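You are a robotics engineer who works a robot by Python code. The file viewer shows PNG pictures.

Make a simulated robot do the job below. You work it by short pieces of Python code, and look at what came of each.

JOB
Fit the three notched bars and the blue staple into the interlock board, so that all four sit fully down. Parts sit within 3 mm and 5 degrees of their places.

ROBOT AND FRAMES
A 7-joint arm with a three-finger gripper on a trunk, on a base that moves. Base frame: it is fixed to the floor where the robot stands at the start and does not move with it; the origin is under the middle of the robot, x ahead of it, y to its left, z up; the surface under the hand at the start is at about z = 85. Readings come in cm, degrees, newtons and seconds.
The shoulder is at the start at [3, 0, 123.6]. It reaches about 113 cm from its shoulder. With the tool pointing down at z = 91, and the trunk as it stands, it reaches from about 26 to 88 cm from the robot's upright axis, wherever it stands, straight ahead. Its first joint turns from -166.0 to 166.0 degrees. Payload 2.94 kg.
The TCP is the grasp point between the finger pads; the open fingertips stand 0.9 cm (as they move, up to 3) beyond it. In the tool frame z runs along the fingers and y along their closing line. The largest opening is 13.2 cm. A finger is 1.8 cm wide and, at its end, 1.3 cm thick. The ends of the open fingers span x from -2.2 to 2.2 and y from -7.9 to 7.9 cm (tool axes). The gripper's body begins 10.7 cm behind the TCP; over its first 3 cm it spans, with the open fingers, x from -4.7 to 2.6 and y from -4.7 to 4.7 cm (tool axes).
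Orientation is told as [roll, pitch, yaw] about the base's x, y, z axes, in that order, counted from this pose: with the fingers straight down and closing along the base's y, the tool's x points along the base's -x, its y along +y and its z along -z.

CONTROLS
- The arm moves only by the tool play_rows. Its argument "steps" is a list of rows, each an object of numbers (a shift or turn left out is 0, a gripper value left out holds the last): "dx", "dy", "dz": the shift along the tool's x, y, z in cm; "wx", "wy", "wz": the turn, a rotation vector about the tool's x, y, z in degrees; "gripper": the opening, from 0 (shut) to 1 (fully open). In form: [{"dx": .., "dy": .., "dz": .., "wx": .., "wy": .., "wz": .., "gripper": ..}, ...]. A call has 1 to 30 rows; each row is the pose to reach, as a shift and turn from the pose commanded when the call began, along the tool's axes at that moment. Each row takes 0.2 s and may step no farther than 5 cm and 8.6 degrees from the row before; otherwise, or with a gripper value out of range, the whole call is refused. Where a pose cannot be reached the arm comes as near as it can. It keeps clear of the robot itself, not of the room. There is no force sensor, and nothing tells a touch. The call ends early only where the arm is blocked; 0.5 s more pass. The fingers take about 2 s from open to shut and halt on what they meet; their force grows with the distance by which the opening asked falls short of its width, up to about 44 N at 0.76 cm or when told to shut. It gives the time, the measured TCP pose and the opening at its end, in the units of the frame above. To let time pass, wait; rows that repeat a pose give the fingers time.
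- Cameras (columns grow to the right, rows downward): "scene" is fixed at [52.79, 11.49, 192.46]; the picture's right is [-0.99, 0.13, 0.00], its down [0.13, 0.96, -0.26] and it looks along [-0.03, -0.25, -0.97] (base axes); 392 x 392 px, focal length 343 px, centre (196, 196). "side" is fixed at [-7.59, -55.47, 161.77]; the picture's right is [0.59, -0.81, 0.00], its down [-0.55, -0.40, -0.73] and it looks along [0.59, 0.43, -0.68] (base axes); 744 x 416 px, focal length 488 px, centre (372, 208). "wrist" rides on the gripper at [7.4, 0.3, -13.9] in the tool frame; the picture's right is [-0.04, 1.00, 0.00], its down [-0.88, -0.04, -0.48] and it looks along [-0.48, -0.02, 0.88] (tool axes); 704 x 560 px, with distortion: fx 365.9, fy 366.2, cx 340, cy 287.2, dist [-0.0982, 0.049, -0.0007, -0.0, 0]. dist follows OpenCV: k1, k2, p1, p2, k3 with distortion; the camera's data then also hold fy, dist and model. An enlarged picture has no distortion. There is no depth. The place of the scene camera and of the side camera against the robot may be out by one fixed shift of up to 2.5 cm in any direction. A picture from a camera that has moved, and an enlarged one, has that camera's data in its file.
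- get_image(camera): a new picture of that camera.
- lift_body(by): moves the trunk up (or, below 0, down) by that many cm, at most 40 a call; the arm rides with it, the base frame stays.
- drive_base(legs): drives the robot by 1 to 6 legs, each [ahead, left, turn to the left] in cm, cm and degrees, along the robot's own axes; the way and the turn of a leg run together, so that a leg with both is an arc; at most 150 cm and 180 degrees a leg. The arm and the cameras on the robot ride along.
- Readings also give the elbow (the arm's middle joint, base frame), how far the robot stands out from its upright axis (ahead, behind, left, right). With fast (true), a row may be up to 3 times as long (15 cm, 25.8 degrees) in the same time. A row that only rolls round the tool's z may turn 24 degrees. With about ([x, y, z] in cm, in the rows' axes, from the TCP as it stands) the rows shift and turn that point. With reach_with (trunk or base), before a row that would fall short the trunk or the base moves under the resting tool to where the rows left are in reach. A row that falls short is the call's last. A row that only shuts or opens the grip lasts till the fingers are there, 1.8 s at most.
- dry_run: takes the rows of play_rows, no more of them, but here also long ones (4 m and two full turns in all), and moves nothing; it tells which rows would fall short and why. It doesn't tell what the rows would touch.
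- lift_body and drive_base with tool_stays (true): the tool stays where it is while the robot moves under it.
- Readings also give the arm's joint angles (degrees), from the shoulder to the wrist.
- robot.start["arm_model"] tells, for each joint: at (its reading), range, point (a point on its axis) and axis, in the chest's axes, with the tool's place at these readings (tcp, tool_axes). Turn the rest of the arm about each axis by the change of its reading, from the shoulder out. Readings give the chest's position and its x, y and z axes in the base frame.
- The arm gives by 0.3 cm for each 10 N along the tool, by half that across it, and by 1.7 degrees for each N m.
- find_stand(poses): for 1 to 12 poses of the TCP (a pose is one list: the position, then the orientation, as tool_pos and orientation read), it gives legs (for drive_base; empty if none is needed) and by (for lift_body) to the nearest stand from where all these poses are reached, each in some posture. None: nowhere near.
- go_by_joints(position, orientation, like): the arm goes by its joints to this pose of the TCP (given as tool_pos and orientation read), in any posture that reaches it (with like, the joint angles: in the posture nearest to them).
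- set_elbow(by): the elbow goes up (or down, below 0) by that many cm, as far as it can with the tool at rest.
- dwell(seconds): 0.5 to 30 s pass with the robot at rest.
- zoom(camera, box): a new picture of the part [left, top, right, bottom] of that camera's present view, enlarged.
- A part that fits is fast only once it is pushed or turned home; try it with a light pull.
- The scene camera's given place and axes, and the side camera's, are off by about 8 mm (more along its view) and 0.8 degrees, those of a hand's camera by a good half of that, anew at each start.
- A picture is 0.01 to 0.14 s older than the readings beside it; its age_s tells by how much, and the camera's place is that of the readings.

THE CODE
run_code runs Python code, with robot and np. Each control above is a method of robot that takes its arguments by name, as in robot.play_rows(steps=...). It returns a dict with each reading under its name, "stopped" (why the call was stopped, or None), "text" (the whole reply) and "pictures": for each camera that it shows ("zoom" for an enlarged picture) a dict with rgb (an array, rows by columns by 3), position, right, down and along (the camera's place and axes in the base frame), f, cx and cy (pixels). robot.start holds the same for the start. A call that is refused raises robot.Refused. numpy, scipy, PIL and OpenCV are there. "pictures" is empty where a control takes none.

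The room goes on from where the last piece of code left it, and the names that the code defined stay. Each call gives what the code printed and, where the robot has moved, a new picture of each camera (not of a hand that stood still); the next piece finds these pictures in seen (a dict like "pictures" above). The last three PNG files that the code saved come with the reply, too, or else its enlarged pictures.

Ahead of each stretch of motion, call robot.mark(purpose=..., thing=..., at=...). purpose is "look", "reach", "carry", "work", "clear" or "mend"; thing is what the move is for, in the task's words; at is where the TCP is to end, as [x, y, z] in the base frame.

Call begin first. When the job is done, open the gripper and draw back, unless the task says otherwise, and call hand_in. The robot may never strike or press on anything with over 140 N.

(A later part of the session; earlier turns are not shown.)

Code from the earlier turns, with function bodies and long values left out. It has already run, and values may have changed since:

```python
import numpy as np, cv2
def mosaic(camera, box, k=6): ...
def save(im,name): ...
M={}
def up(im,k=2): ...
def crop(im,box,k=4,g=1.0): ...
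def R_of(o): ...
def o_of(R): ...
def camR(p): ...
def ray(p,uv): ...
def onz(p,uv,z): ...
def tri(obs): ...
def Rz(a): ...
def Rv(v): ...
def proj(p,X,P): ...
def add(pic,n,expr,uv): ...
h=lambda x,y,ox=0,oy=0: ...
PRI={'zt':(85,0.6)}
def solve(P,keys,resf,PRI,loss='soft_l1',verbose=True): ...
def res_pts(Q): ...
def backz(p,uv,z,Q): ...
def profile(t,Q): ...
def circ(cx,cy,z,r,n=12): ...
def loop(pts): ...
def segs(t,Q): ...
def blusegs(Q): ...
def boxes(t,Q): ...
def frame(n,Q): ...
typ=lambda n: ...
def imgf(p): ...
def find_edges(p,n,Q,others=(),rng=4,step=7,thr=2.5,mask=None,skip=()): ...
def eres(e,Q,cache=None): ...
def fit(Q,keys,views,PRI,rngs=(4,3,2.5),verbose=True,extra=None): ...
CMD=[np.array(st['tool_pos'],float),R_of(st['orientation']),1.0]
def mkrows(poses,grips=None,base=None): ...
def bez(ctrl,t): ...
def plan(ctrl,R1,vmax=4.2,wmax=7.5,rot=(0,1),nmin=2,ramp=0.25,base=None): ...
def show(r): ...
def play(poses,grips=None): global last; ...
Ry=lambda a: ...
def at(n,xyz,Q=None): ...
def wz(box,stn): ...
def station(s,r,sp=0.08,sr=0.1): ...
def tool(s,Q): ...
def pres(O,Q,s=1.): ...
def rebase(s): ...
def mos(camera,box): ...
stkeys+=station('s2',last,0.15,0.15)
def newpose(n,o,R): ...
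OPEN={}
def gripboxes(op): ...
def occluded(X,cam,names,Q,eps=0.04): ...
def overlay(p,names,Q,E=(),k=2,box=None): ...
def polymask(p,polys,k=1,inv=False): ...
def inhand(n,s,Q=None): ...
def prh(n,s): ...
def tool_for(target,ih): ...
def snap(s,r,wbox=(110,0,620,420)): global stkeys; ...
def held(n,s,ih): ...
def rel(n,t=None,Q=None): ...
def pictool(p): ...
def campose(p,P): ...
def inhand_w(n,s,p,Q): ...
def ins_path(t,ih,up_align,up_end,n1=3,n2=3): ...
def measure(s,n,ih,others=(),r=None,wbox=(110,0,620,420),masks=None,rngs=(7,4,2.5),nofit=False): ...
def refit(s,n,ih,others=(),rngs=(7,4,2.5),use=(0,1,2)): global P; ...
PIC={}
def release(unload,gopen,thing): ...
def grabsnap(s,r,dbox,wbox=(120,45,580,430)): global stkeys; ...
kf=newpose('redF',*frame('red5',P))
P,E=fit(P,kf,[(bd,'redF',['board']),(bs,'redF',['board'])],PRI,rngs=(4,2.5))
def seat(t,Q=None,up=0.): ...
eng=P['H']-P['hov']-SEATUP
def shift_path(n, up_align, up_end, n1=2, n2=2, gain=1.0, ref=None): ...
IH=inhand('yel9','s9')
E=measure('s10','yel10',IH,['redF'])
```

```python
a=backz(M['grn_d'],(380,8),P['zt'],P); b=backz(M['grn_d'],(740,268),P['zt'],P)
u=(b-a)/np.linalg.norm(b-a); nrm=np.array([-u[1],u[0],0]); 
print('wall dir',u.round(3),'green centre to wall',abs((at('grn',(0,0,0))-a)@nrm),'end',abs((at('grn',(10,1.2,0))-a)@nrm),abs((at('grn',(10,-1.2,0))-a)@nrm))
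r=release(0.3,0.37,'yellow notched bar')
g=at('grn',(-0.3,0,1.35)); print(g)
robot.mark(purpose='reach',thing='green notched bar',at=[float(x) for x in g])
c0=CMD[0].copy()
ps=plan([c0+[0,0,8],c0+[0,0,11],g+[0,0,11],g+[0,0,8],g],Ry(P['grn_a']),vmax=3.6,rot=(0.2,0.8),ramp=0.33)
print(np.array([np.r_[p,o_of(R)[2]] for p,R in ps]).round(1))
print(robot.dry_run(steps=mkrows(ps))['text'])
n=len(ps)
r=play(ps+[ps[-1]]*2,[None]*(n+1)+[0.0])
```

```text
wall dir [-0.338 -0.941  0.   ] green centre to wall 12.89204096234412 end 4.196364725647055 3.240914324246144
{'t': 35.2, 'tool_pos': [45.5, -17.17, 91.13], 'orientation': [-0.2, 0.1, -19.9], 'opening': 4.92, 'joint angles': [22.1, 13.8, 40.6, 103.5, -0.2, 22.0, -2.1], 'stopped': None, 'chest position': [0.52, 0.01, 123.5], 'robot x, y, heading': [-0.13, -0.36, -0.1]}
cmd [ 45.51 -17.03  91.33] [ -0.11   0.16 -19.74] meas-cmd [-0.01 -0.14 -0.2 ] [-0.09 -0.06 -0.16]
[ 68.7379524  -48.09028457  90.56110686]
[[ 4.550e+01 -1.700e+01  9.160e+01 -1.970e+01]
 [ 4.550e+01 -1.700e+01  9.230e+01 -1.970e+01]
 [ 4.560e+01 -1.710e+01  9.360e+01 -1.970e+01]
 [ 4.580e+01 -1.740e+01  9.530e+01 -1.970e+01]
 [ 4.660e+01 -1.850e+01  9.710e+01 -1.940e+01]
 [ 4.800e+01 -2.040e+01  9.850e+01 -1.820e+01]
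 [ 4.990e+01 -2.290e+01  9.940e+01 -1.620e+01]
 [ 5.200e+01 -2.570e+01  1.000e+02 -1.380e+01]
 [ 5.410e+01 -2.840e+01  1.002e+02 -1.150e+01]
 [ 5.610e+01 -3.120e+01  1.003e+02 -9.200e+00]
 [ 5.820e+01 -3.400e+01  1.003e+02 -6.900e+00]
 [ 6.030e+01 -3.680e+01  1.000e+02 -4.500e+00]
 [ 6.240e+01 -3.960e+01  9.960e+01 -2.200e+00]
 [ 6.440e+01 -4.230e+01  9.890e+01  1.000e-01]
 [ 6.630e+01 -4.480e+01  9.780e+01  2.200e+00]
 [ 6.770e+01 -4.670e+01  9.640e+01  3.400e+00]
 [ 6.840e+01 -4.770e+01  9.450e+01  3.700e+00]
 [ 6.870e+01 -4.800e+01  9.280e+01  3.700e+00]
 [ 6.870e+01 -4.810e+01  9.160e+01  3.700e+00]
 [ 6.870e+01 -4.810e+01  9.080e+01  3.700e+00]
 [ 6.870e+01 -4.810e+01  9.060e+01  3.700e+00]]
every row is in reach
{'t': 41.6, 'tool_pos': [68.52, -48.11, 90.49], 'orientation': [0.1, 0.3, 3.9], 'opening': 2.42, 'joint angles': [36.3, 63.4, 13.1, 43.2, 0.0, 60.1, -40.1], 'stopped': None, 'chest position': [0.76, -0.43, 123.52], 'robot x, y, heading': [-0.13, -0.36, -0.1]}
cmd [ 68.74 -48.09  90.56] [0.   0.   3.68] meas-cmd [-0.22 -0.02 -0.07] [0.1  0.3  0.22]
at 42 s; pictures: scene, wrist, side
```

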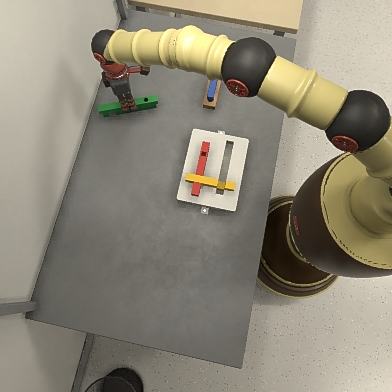

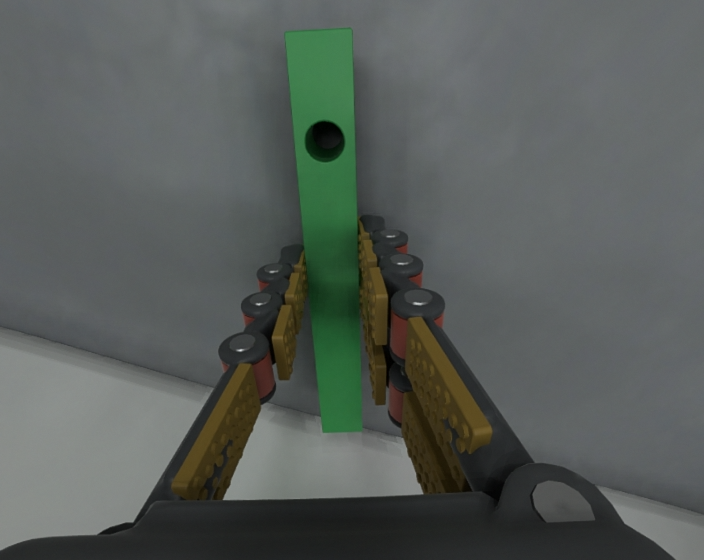

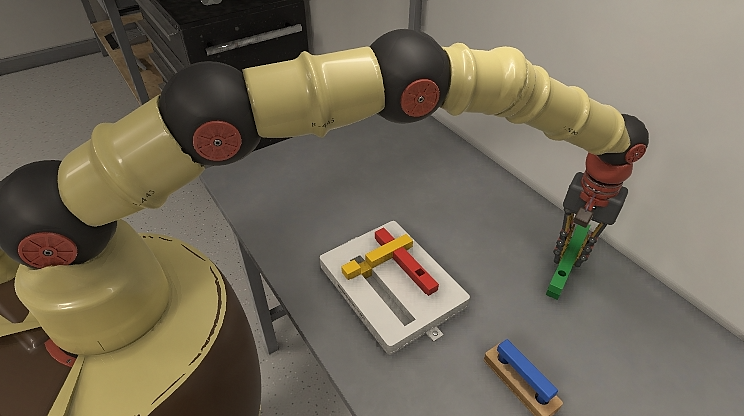

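```python
np.set_printoptions(suppress=True)
sk,w11,d11=grabsnap('s11',last,[507,215,631,305],wbox=(90,15,620,445))
s11=mos('scene',[96,72,161,137])
k11=newpose('grn11',*frame('grn',P))
V11=[(p,'grn11',['grip_s11']) for p in (w11,d11,s11)]
PRI['grn11_z']=(P['zt']+P['H'],0.03)
P,E=fit(P,k11+sk,V11,PRI,rngs=(10,5,2.5)); prh('grn11','s11'); print(tool('s11',P)[0],o_of(tool('s11',P)[1]))
save(np.hstack([overlay(w11,['grn11','grip_s11'],P,E,k=1)[:540],overlay(d11,['grn11','grip_s11'],P,E,k=1)[:540]]),'a.png')
bd=mos('side',[335,205,459,330]); bs=mos('scene',[176,135,241,205])
ky=newpose('yelF',*frame('yel10',P))
P,E=fit(P,kf+ky,[(p,a,['board',b]) for p in (bd,bs) for a,b in (('redF','yelF'),('yelF','redF'))],PRI,rngs=(4,2.5)); rel('redF'); rel('yelF')
save(overlay(bs,['board','redF','yelF'],P,E),'b.png')
```

```text
grn11_x 69.010±0.007; grn11_y -48.080±0.007; grn11_z 89.219±0.013; grn11_a 3.609±0.054; grn11_rx 0.181±0.147; grn11_ry 0.026±0.082; s11_0 -0.014±0.009; s11_1 -0.009±0.009; s11_2 -0.037±0.024; s11_3 0.005±0.120; s11_4 -0.061±0.099; s11_5 -0.041±0.073
wrist:grn11 n=183 med=0.21 | side:grn11 n=105 med=0.11 | scene:grn11 n=136 med=0.13
in hand [-0.459 -0.006  1.218] [ 0.07 -0.13 -0.14]
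[ 68.55503631 -48.10691276  90.43818339] [0.11477623 0.1607251  3.74506685]
redF_x 47.871±0.007; redF_y -21.916±0.005; redF_z 89.794±0.010; redF_a 70.342±0.042; redF_rx 0.096±0.230; redF_ry -0.018±0.070; yelF_x 45.474±0.006; yelF_y -17.060±0.005; yelF_z 89.794±0.008; yelF_a -19.856±0.052; yelF_rx 0.106±0.163; yelF_ry -0.075±0.077
side:redF n=172 med=0.12 | side:yelF n=183 med=0.14 | scene:redF n=104 med=0.23 | scene:yelF n=95 med=0.09
redF vs seat (along,across,up) [-0.013 -0.012  0.002] bottom [-0.012 -0.005] rot [ 0.1  -0.02  0.17]
yelF vs seat (along,across,up) [-0.018 -0.031  0.001] bottom [-0.012 -0.023] rot [ 0.11 -0.07 -0.02]
at 42 s; pictures: a.png, b.png
```

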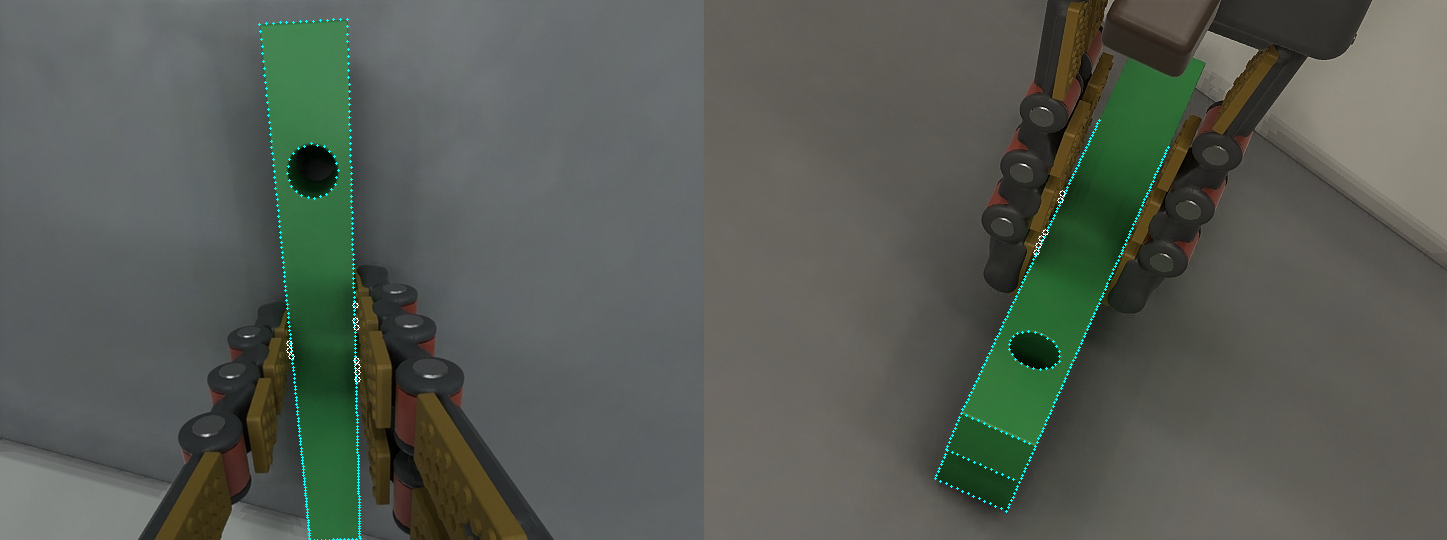

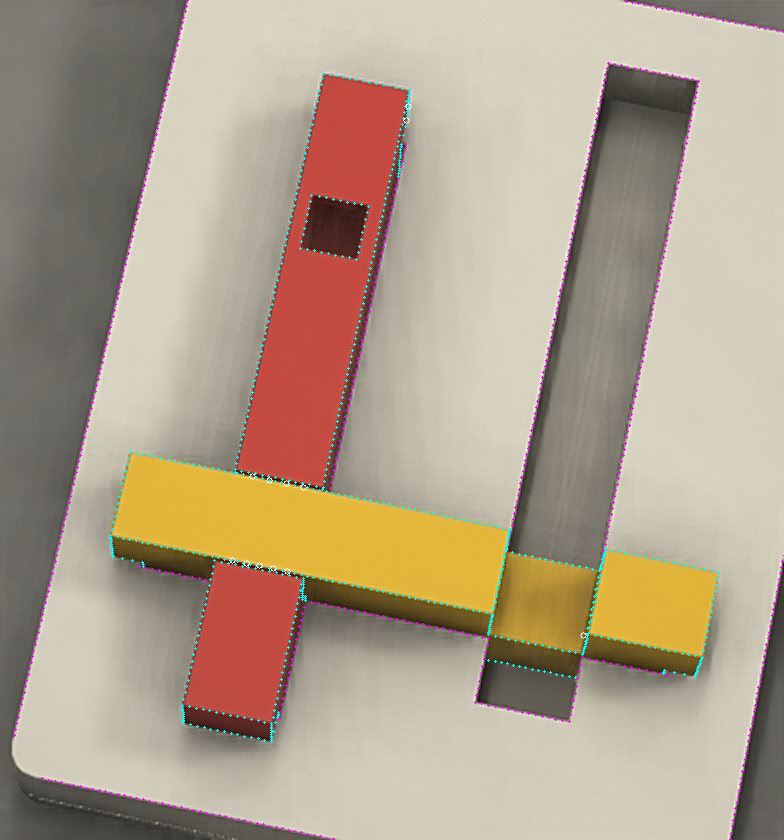

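```python
IH=inhand('grn11','s11')
tp,tR=tool_for(seat('grn',up=eng+2.45),IH); print(tp,o_of(tR))
rebase('s11')
robot.mark(purpose='carry',thing='green notched bar',at=[float(x) for x in tool_for(seat('grn'),IH)[0]])
c0=CMD[0].copy()
ps=plan([c0+[0,0,9],c0+[-1,0,13],tp+[0,0,7],tp+[0,0,6],tp],tR,vmax=3.6,wmax=7.,rot=(0.16,0.86),ramp=0.33)
print(np.array([np.r_[p,o_of(R)[2]] for p,R in ps]).round(1))
print(robot.dry_run(steps=mkrows(ps))['text'])
r=play(ps)
def snap(s,r,wbox=(110,0,620,420)):
    global stkeys
    k=station(s,r,0.15,0.2); stkeys+=k; OPEN[s]=r['opening']
    return k,wz(wbox,s),mos('side',[332,215,456,345]),mos('scene',[182,130,247,205])
E=measure('s12','grn12',IH,['redF','yelF'],wbox=(40,0,600,445))
w,d,sc=PIC['s12']; names=['board','redF','yelF','grn12','grip_s12']
save(overlay(w,names,P,E),'a.png'); save(overlay(d,names,P,E),'b.png'); save(overlay(sc,names,P,E),'c.png')
```

```text
[ 39.8003056  -22.13583876  95.81573432] [-0.06627879  0.13479684 70.30415322]
[[ 68.6 -48.1  90.7   3.7]
 [ 68.5 -48.1  91.5   3.7]
 [ 68.5 -48.1  92.9   3.7]
 [ 68.2 -47.8  94.7   4.4]
 [ 67.2 -47.   96.8   7.2]
 [ 65.4 -45.5  98.6  12.1]
 [ 63.  -43.4  99.9  18. ]
 [ 60.4 -41.  100.7  24. ]
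 [ 57.7 -38.7 101.3  29.9]
 [ 55.1 -36.3 101.6  35.8]
 [ 52.5 -33.8 101.8  41.8]
 [ 49.8 -31.4 101.8  47.7]
 [ 47.2 -29.  101.7  53.7]
 [ 44.6 -26.6 101.3  59.6]
 [ 42.5 -24.6 100.7  65.2]
 [ 40.9 -23.1  99.7  68.8]
 [ 40.  -22.3  98.2  70.3]
 [ 39.8 -22.1  96.9  70.3]
 [ 39.8 -22.1  96.1  70.3]
 [ 39.8 -22.1  95.8  70.3]]
every row is in reach
{'t': 46.0, 'tool_pos': [40.08, -22.15, 95.82], 'orientation': [-0.4, 0.2, 70.3], 'opening': 2.42, 'joint angles': [31.0, 5.6, 40.4, 108.7, -0.1, 24.7, -101.2], 'stopped': None, 'chest position': [0.48, -0.1, 123.55], 'robot x, y, heading': [-0.13, -0.36, -0.1]}
cmd [ 39.8  -22.14  95.82] [-0.07  0.13 70.3 ] meas-cmd [ 0.28 -0.01  0.  ] [-0.33  0.07 -0.  ]
s12_0 -0.004±0.011; s12_1 0.046±0.008; s12_2 -0.056±0.014; s12_3 0.003±0.056; s12_4 -0.025±0.062; s12_5 -0.007±0.050; grn12_x 40.191±0.008; grn12_y -21.681±0.006; grn12_z 94.532±0.012; grn12_a 70.163±0.029; grn12_rx -0.354±0.119; grn12_ry 0.021±0.047
wrist:board n=194 med=0.09 | wrist:grn12 n=176 med=0.40 | side:board n=302 med=0.07 | side:grn12 n=211 med=0.14 | scene:board n=154 med=0.09 | scene:grn12 n=38 med=0.30
grn12 vs seat (along,across,up) [ 0.104 -0.207  4.739] bottom [ 0.102 -0.234] rot [-0.35  0.02 -0.01]
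in hand [-0.462  0.001  1.214] [ 0.04 -0.13 -0.13]
tool [ 40.03 -22.11  95.75] [-0.4   0.15 70.29] minus cmd [ 0.23  0.03 -0.07] [-0.33  0.02 -0.01]
at 46 s; pictures: scene, wrist, side, a.png, b.png, c.png
```

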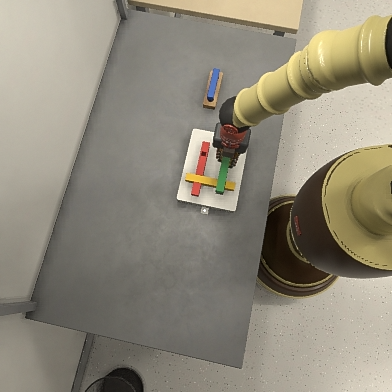

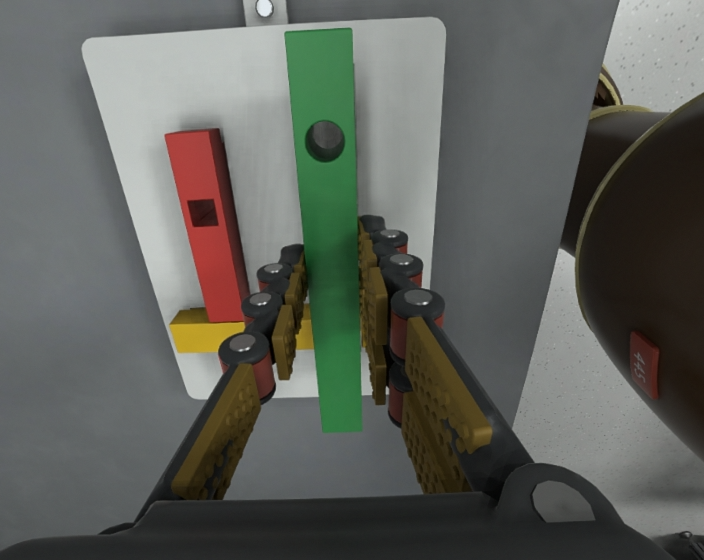

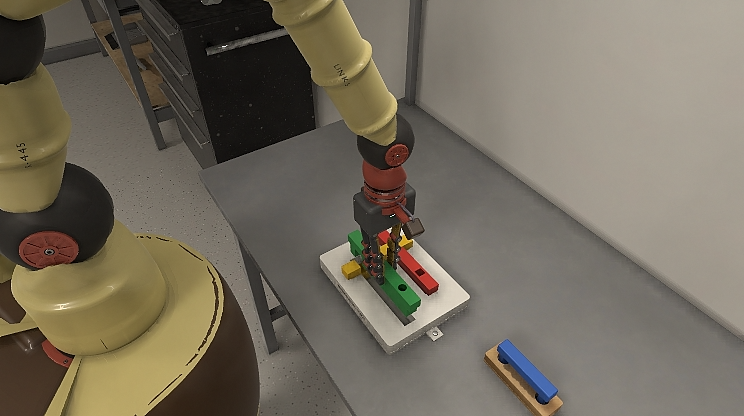

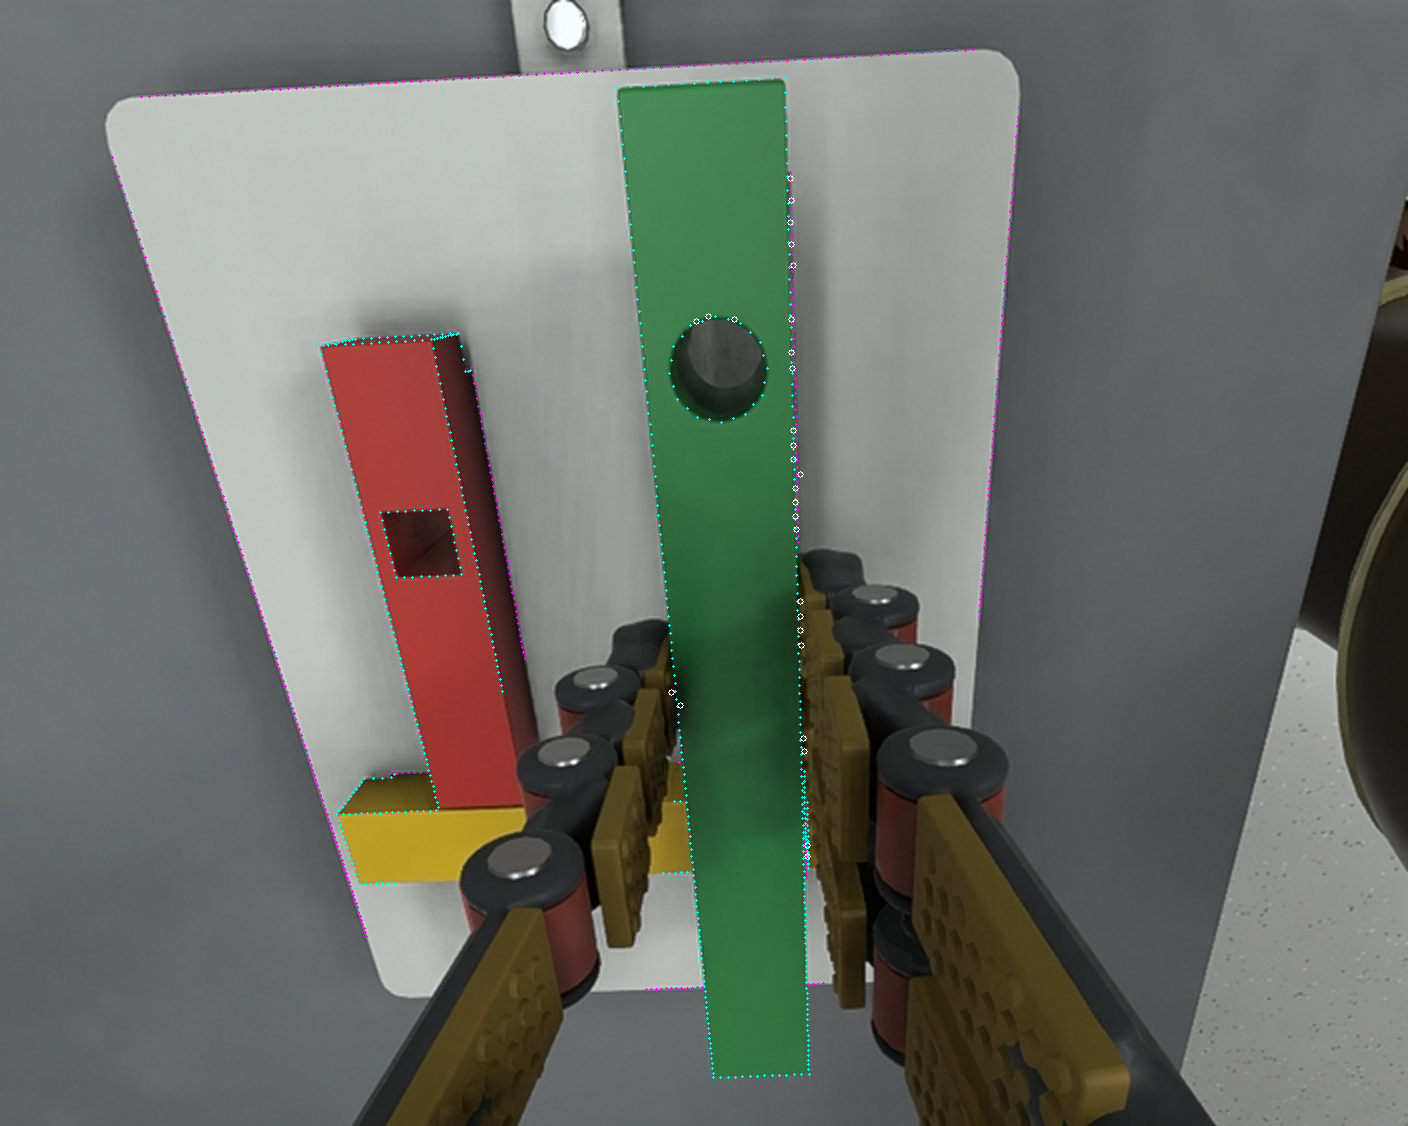

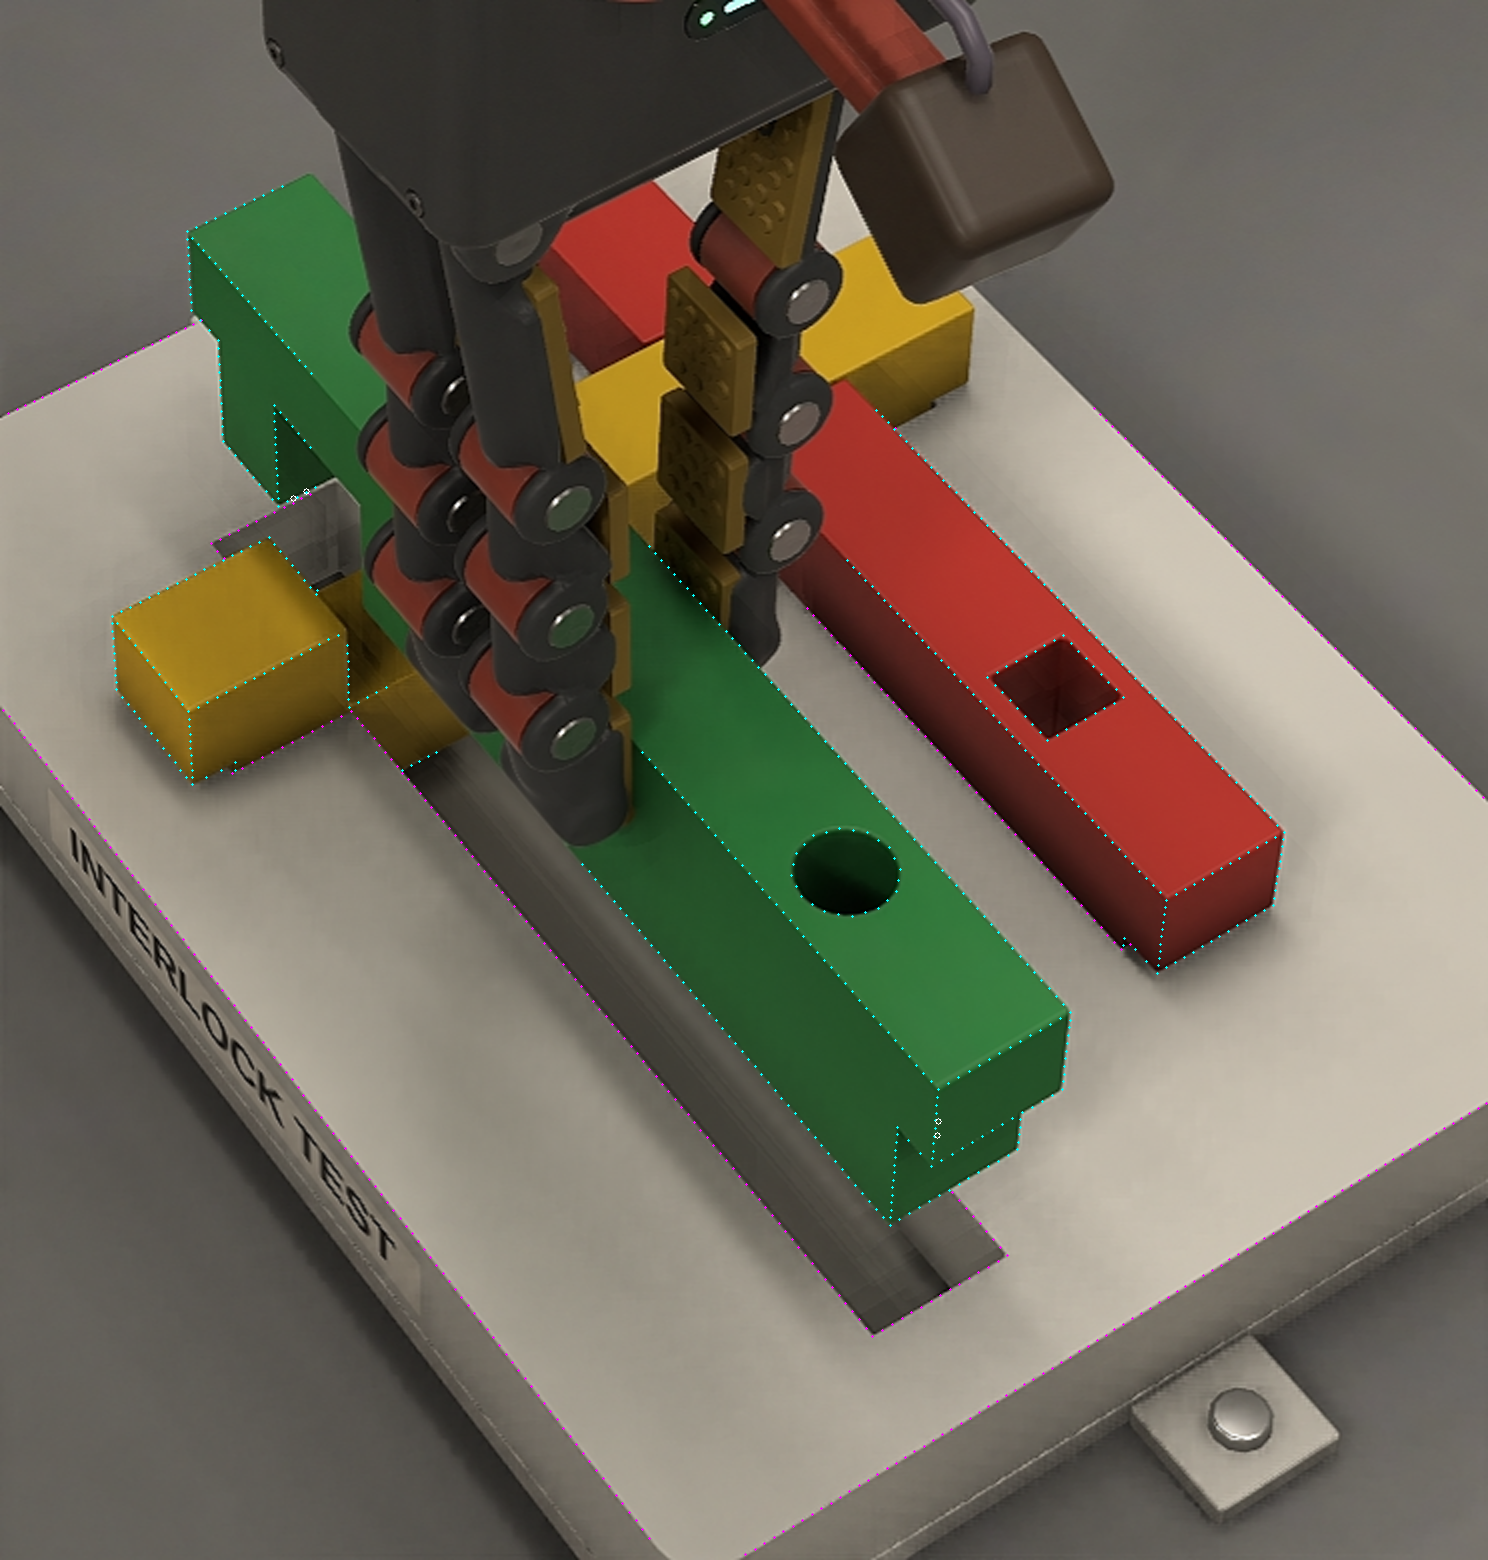

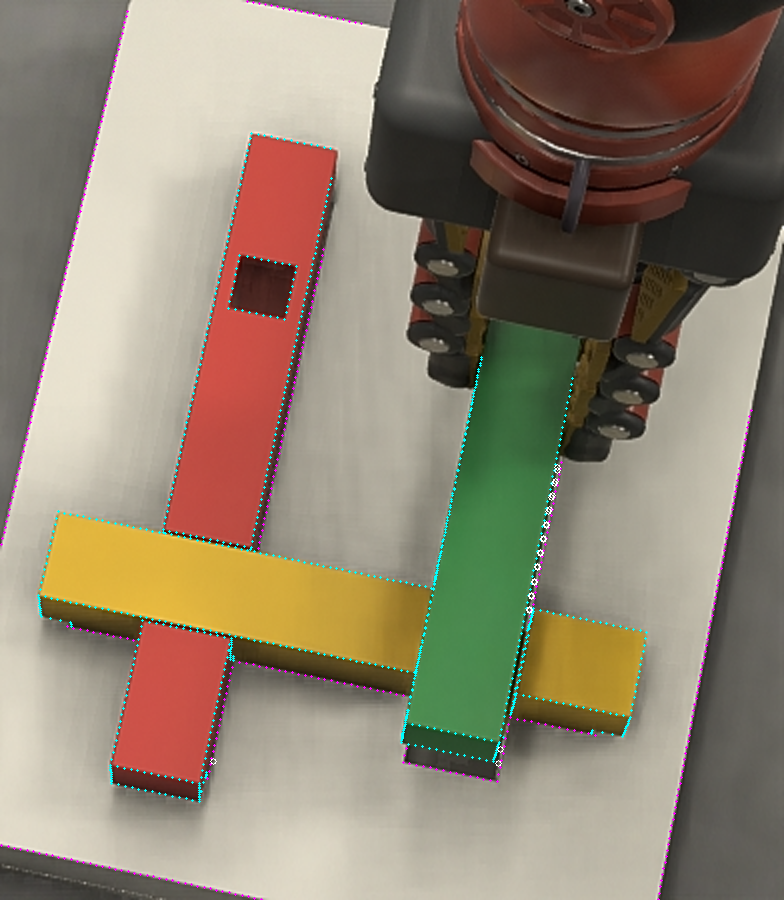

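```python
IH=inhand('grn12','s12'); rebase('s12')
r=play(shift_path('grn12',eng+2.15,eng+0.28,n1=2,n2=4,ref=[0,0,-3.2]))
E=measure('s13','grn13',IH,['redF','yelF'],wbox=(40,0,600,445))
save(overlay(PIC['s13'][1],['board','redF','yelF','grn13','grip_s13'],P,E,k=1),'a.png')
```

```text
shift [-0.248 -0.02  -2.105]
{'t': 47.5, 'tool_pos': [39.54, -22.16, 93.71], 'orientation': [-0.3, 0.2, 70.3], 'opening': 2.42, 'joint angles': [31.2, 7.2, 41.9, 108.3, -0.1, 22.0, -101.4], 'stopped': None, 'chest position': [0.49, -0.12, 123.55], 'robot x, y, heading': [-0.13, -0.36, -0.1]}
cmd [ 39.78 -22.13  93.64] [-0.4   0.15 70.29] meas-cmd [-0.24 -0.03  0.07] [0.1  0.05 0.01]
s13_0 0.048±0.010; s13_1 0.083±0.008; s13_2 -0.053±0.013; s13_3 0.024±0.058; s13_4 -0.049±0.067; s13_5 -0.007±0.048; grn13_x 39.732±0.007; grn13_y -21.583±0.005; grn13_z 92.413±0.012; grn13_a 70.137±0.030; grn13_rx -0.266±0.126; grn13_ry 0.065±0.054
wrist:board n=188 med=0.05 | wrist:grn13 n=176 med=0.38 | side:board n=216 med=0.07 | side:grn13 n=199 med=0.14 | scene:board n=152 med=0.10 | scene:grn13 n=36 med=0.15
grn13 vs seat (along,across,up) [0.041 0.258 2.62 ] bottom [0.036 0.237] rot [-0.27  0.06 -0.03]
in hand [-0.464  0.002  1.21 ] [ 0.1  -0.07 -0.17]
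tool [ 39.57 -22.01  93.62] [-0.37  0.13 70.3 ] minus cmd [-0.21  0.12 -0.02] [ 0.03 -0.02  0.01]
at 48 s; pictures: scene, wrist, side, a.png
```

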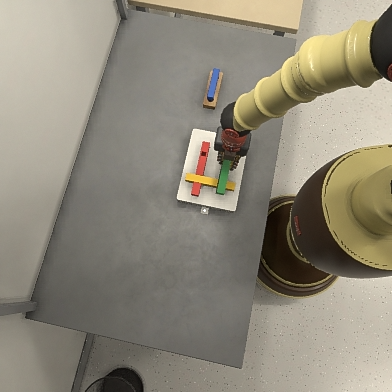

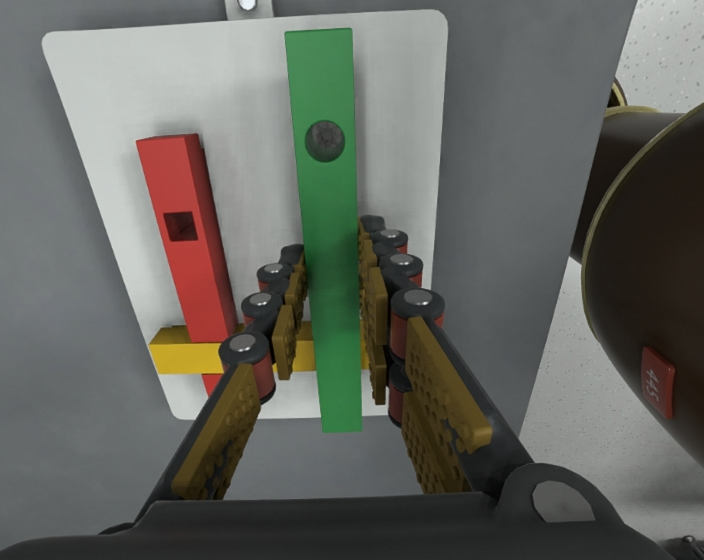

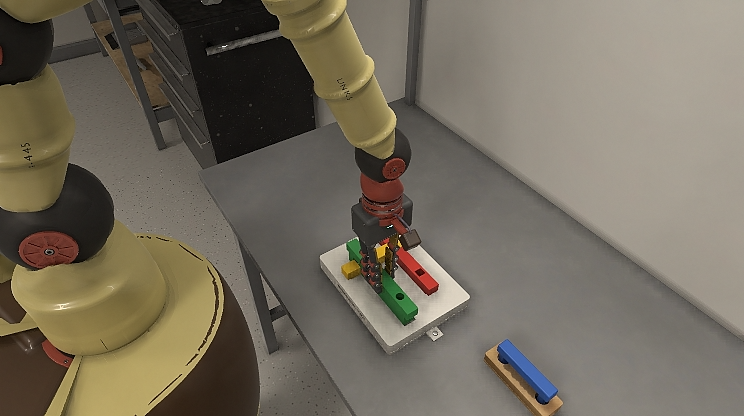

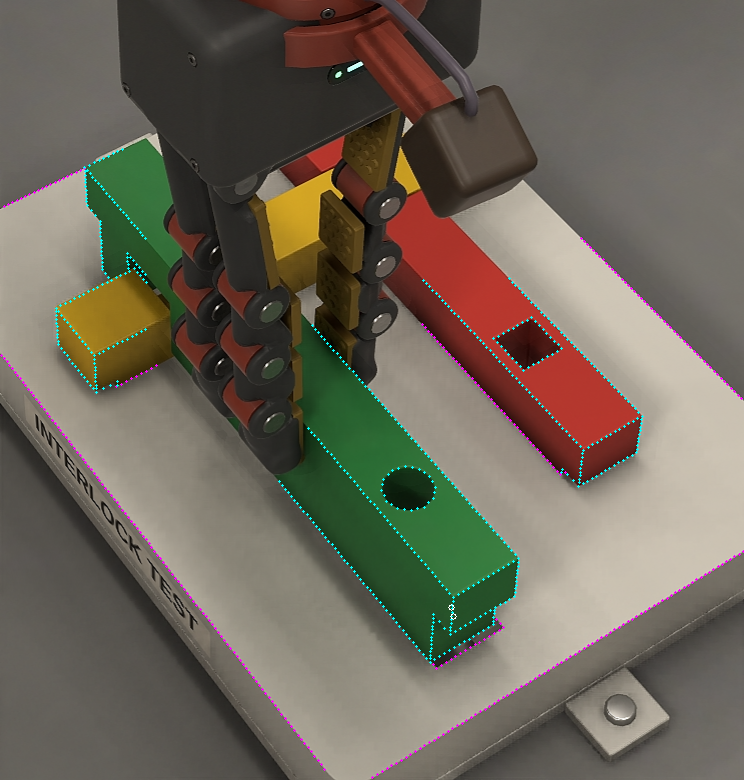

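```python
IH=inhand('grn13','s13'); rebase('s13')
r=play(shift_path('grn13',eng+0.2,eng-0.35,n1=2,n2=2,gain=0.92))
E=measure('s14','grn14',IH,['redF','yelF'],wbox=(40,0,600,445))
save(overlay(PIC['s14'][1],['board','redF','yelF','grn14','grip_s14'],P,E,k=1),'a.png')
```

```text
shift [ 0.194 -0.105 -0.617]
{'t': 48.7, 'tool_pos': [39.85, -22.18, 92.96], 'orientation': [-0.3, 0.2, 70.3], 'opening': 2.42, 'joint angles': [31.1, 8.2, 42.2, 107.6, -0.2, 21.5, -101.1], 'stopped': None, 'chest position': [0.48, -0.14, 123.55], 'robot x, y, heading': [-0.13, -0.36, -0.1]}
cmd [ 39.77 -22.12  93.01] [-0.37  0.13 70.3 ] meas-cmd [ 0.08 -0.06 -0.05] [ 0.07  0.07 -0.  ]
s14_0 0.047±0.010; s14_1 0.047±0.008; s14_2 0.033±0.013; s14_3 0.073±0.060; s14_4 -0.068±0.070; s14_5 0.022±0.047; grn14_x 39.991±0.008; grn14_y -21.678±0.006; grn14_z 91.801±0.012; grn14_a 70.151±0.033; grn14_rx -0.356±0.189; grn14_ry -0.006±0.057
wrist:board n=194 med=0.06 | wrist:grn14 n=175 med=0.38 | side:board n=248 med=0.06 | side:grn14 n=154 med=0.17 | scene:board n=170 med=0.12 | scene:grn14 n=36 med=0.24
grn14 vs seat (along,across,up) [ 0.038 -0.018  2.009] bottom [ 0.039 -0.045] rot [-0.36 -0.01 -0.02]
in hand [-0.459  0.004  1.207] [-0.05 -0.13 -0.16]
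tool [ 39.83 -22.11  93.01] [-0.31  0.13 70.31] minus cmd [0.07 0.01 0.  ] [ 0.07 -0.01  0.  ]
at 49 s; pictures: scene, wrist, side, a.png
```

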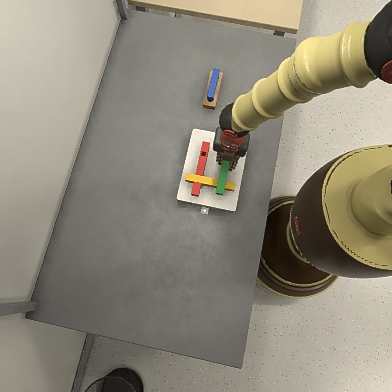

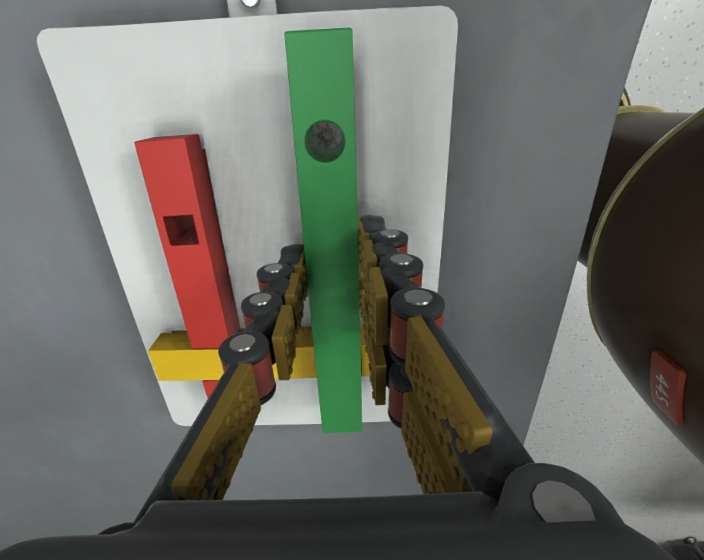

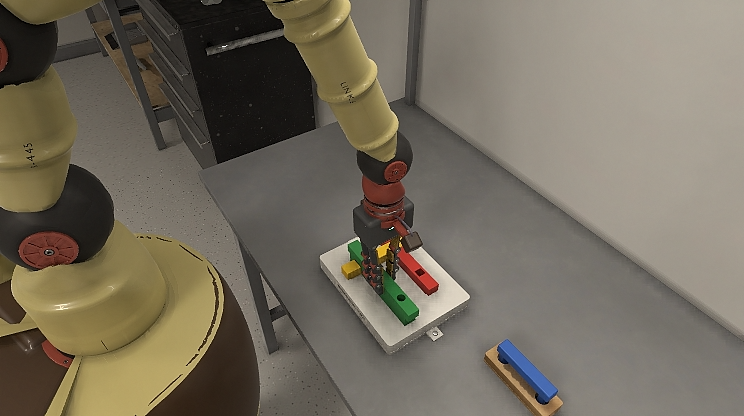

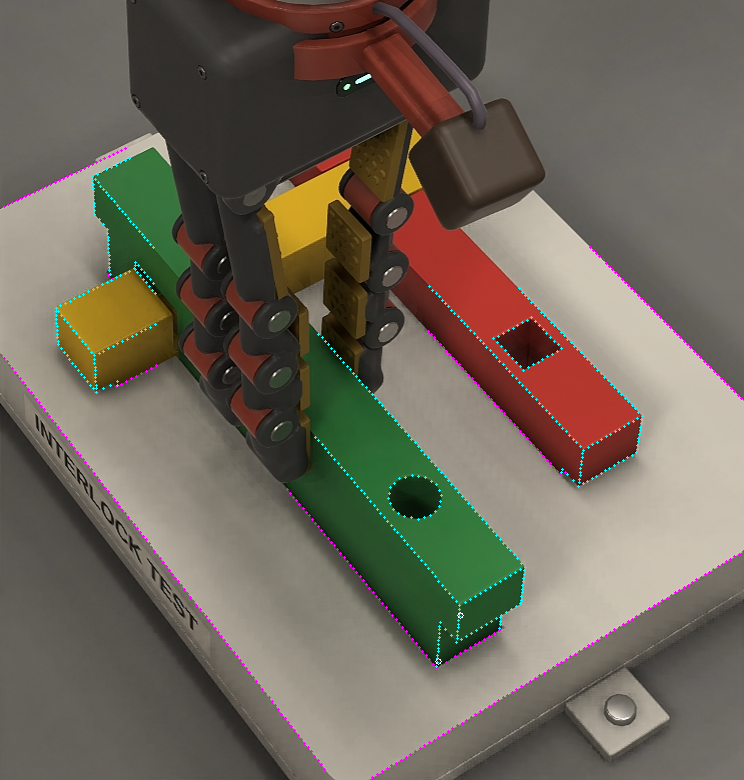

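```python
IH=inhand('grn14','s14'); rebase('s14')
robot.mark(purpose='work',thing='green notched bar',at=[float(x) for x in tool_for(seat('grn'),IH)[0]])
r=play(shift_path('grn14',1.8,-0.28,n1=1,n2=5,ref=[0,0,-1.0],gain=0.6))
E=measure('s15','grn15',IH,['redF','yelF'],wbox=(40,0,600,445))
save(overlay(PIC['s15'][1],['board','redF','yelF','grn15','grip_s15'],P,E,k=1),'a.png')
```

```text
shift [-0.022 -0.017 -2.289]
{'t': 50.1, 'tool_pos': [39.83, -22.07, 90.98], 'orientation': [-0.2, 0.2, 70.2], 'opening': 2.42, 'joint angles': [31.1, 10.3, 43.3, 106.3, -0.3, 19.5, -101.0], 'stopped': None, 'chest position': [0.46, -0.11, 123.56], 'robot x, y, heading': [-0.13, -0.36, -0.1]}
cmd [ 39.81 -22.12  90.72] [-0.31  0.13 70.31] meas-cmd [0.02 0.05 0.26] [ 0.11  0.07 -0.11]
s15_0 -0.002±0.010; s15_1 -0.032±0.008; s15_2 -0.012±0.012; s15_3 0.033±0.061; s15_4 -0.058±0.074; s15_5 0.046±0.050; grn15_x 40.006±0.008; grn15_y -21.680±0.006; grn15_z 89.812±0.012; grn15_a 70.144±0.038; grn15_rx -0.249±0.334; grn15_ry 0.052±0.060
wrist:board n=205 med=0.08 | wrist:grn15 n=169 med=0.49 | side:board n=234 med=0.06 | side:grn15 n=142 med=0.20 | scene:board n=159 med=0.11 | scene:grn15 n=31 med=0.33
grn15 vs seat (along,across,up) [ 0.042 -0.033  0.019] bottom [ 0.038 -0.052] rot [-0.25  0.05 -0.02]
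in hand [-0.46   0.     1.215] [-0.04 -0.12 -0.14]
tool [ 39.85 -22.11  91.03] [-0.21  0.17 70.28] minus cmd [0.03 0.02 0.31] [ 0.1   0.04 -0.02]
at 50 s; pictures: scene, wrist, side, a.png
```

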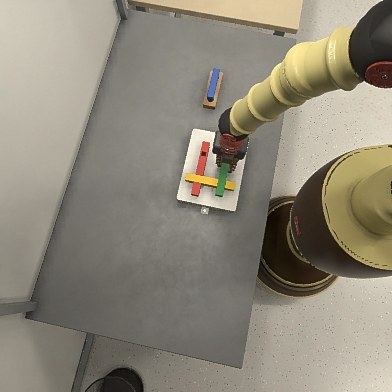

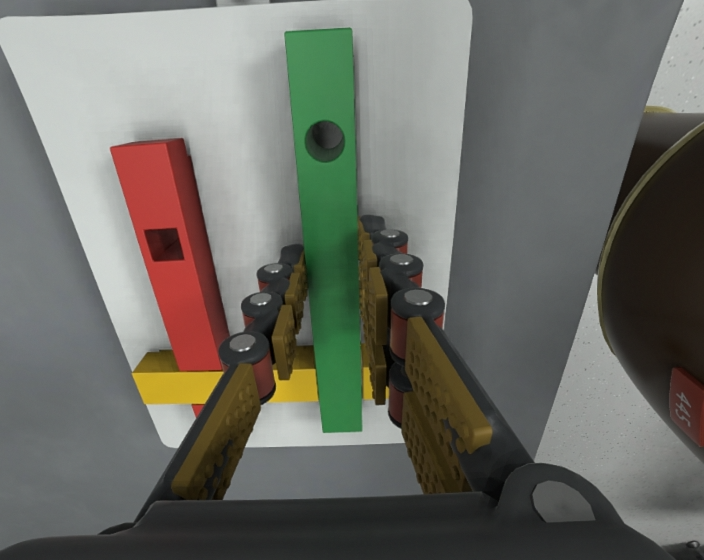

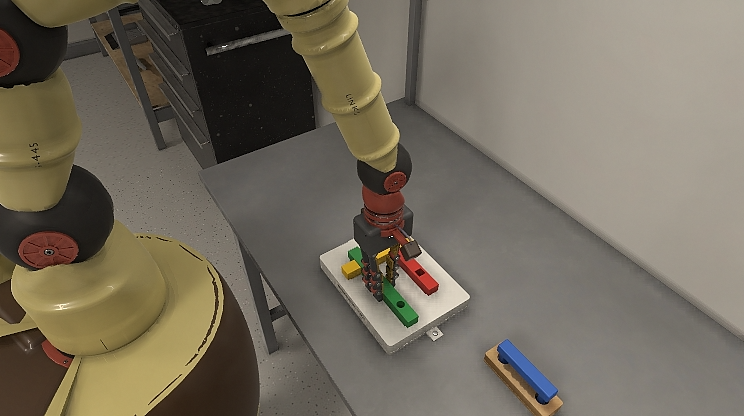

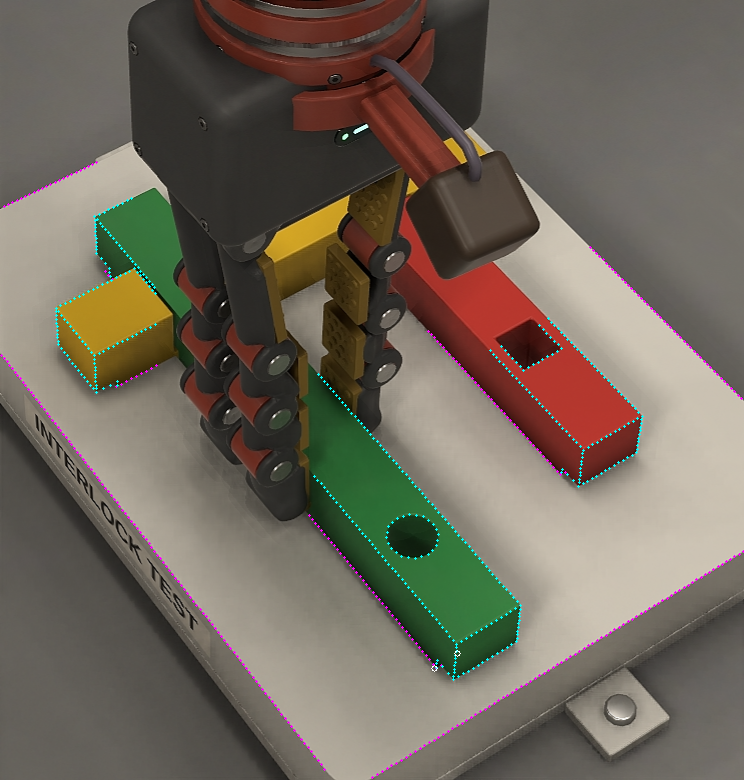

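```python
obs=[]
for e,uv in [('-blu_L/2,-blu_W/2,0',(1189,933)),('-blu_L/2,blu_W/2,0',(1263,946)),('blu_L/2,-blu_W/2,0',(1112,1270)),('blu_L/2,blu_W/2,0',(1190,1284))]: add(M['blu_s'],'blu',e,h(*uv,784,784))
for e,uv in [('blu_L/2,blu_W/2,0',(217,67)),('blu_L/2,-blu_W/2,0',(273,29)),('-blu_L/2,blu_W/2,0',(523,382)),('-blu_L/2,-blu_W/2,0',(578,340)),('-blu_L/2,blu_W/2,-blu_T',(508,412)),('blu_L/2,blu_W/2,-blu_T',(207,98))]: add(M['blu_d'],'blu',e,uv)
for e,uv in [('-blu_L/2,blu_W/2,0',(76,245)),('-blu_L/2,-blu_W/2,0',(67,329)),('blu_L/2,blu_W/2,0',(557,375)),('blu_L/2,-blu_W/2,0',(538,458))]: add(M['blu_w'],'blu',e,uv)
P,_=solve(P,['blu_x','blu_y','blu_z','blu_a','blu_L','blu_W','blu_T'],lambda Q:pres(obs,Q,2.),PRI)
P.update(blu_r=0.15,blu_e=4.24,blu_rr=0.68,blu_s=0.68,blu_psi=-27.9,blu_ll=3.0)
LEGS=False
def blusegs(Q,cam,valid=False):
    r=Q['blu_r']; hs=np.array([Q['blu_L']/2-r,Q['blu_W']/2-r,Q['blu_T']/2-r]); c=np.array([0,0,-Q['blu_T']/2]); S=[];ok=[]
    for ax in range(3):
        i,j=[k for k in range(3) if k!=ax]
        for si in(-1,1):
            for sj in(-1,1):
                m=c.copy(); m[i]+=si*hs[i]; m[j]+=sj*hs[j]; d=np.eye(3)[ax]
                n=np.cross(d,cam-m); n/=np.linalg.norm(n)
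                if n[i]*si+n[j]*sj<0: n=-n
                ok.append(n[i]*si>=0 and n[j]*sj>=0); S.append((m+r*n-d*hs[ax],m+r*n+d*hs[ax]))
    z0=-Q['blu_T']; z1=z0-Q['blu_ll']; m=np.array([-Q['blu_e'],0,0]); n=np.cross([0,0,1.],cam-m); n/=np.linalg.norm(n)
    for sg in(-1,1): S.append((m+sg*Q['blu_rr']*n+[0,0,z0],m+sg*Q['blu_rr']*n+[0,0,z1])); ok.append(LEGS)
    m=np.array([Q['blu_e'],0,0]); Rs=Rz(Q['blu_psi']); v=Rs.T@(cam-m)
    for a,b in((1,1),(1,-1),(-1,1),(-1,-1)):
        q=m+Rs@[a*Q['blu_s'],b*Q['blu_s'],0]; S.append((q+[0,0,z0],q+[0,0,z1])); ok.append(LEGS and (a*v[0]>Q['blu_s'])!=(b*v[1]>Q['blu_s']))
    return np.array(ok) if valid else np.array(S)
def wsegs(n,Q,p):
    o,R=frame(n,Q)
    if typ(n)=='blu': return blusegs(Q,R.T@(campose(p,Q)[0]-o))@R.T+o
    return segs(typ(n),Q)@R.T+o
_boxesA=boxes
def boxes(t,Q):
    if t=='blu':
        k=Q['blu_r']*0.5; L=Q['blu_L']/2-k;W=Q['blu_W']/2-k;T=Q['blu_T'];e=Q['blu_e'];z1=-T-Q['blu_ll']
        return np.array([((-L,-W,-T+k),(L,W,-k)),((-e-.45,-.45,z1),(-e+.45,.45,-T)),((e-.45,-.45,z1),(e+.45,.45,-T))])
    return _boxesA(t,Q)
_segsA=segs; _find=find_edges; _CUR={}
def segs(t,Q):
    if t=='blu': return blusegs(Q,_CUR['cam'])
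    return _segsA(t,Q)
def find_edges(p,n,Q,others=(),skip=(),**kw):
    if typ(n)=='blu':
        o,R=frame(n,Q); _CUR['cam']=R.T@(campose(p,Q)[0]-o); skip=set(skip)|set(np.nonzero(~blusegs(Q,_CUR['cam'],True))[0])
    return _find(p,n,Q,others,skip=skip,**kw)
_eres=eres
def eres(e,Q,cache=None):
    if typ(e['n'])=='blu': return _eres(e,Q,{e['n']:wsegs(e['n'],Q,e['p'])})
    return _eres(e,Q,cache)
def overlay(p,names,Q,E=(),k=2,box=None):
    im=cv2.resize(p['rgb'],None,fx=k,fy=k,interpolation=cv2.INTER_CUBIC); cam,_=campose(p,Q)
    for n in names:
        if n.startswith('grip'): continue
        S=wsegs(n,Q,p)
        if typ(n)=='blu': o,R=frame(n,Q); S=S[blusegs(Q,R.T@(cam-o),True)]
        X=np.concatenate([a+(b-a)*np.linspace(0,1,max(3,int(np.linalg.norm(b-a)*6)))[:,None] for a,b in S])
        X=X[~occluded(X,cam,names,Q)]
        for u,v in proj(p,X,Q)*k-0.5:
            if 0<=u<im.shape[1] and 0<=v<im.shape[0]: cv2.circle(im,(int(round(u)),int(round(v))),1,(255,0,255) if n=='board' else (255,255,0) if typ(n)=='blu' else (0,255,255),-1)
    for e in E:
        if e['p'] is p:
            for (u,v),r in zip(e['q']*k-0.5,eres(e,Q)):
                if abs(r)>1: cv2.circle(im,(int(round(u)),int(round(v))),3,(255,255,255),1)
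    if box is not None: im=im[box[1]*k:box[3]*k,box[0]*k:box[2]*k]
    return im
kb=newpose('blu0',*frame('blu',P)); PRI['blu_r']=(0.16,0.04); PRI['blu0_rx']=(0,1.); PRI['blu0_ry']=(0,1.)
VB=[(M[k],'blu0') for k in('blu_s','blu_d','blu_w')]
P,E=fit(P,kb+['blu_L','blu_W','blu_T','blu_r'],VB,PRI,rngs=(6,4,2.5))
save(overlay(M['blu_d'],['blu0'],P,E),'a.png'); save(overlay(M['blu_w'],['blu0'],P,E),'b.png')
```

```text
blu_x 39.473±0.027; blu_y -51.041±0.018; blu_z 90.458±0.053; blu_a 70.400±0.183; blu_L 10.997±0.032; blu_W 2.119±0.039; blu_T 1.643±0.087
blu0_x 39.491±0.013; blu0_y -51.039±0.007; blu0_z 90.513±0.021; blu0_a 70.127±0.109; blu0_rx -0.015±0.758; blu0_ry 0.114±0.221; blu_L 11.086±0.012; blu_W 2.172±0.021; blu_T 1.792±0.031; blu_r 0.165±0.030
scene:blu0 n=46 med=0.13 | side:blu0 n=135 med=0.10 | wrist:blu0 n=152 med=0.05
at 50 s; pictures: a.png, b.png
```

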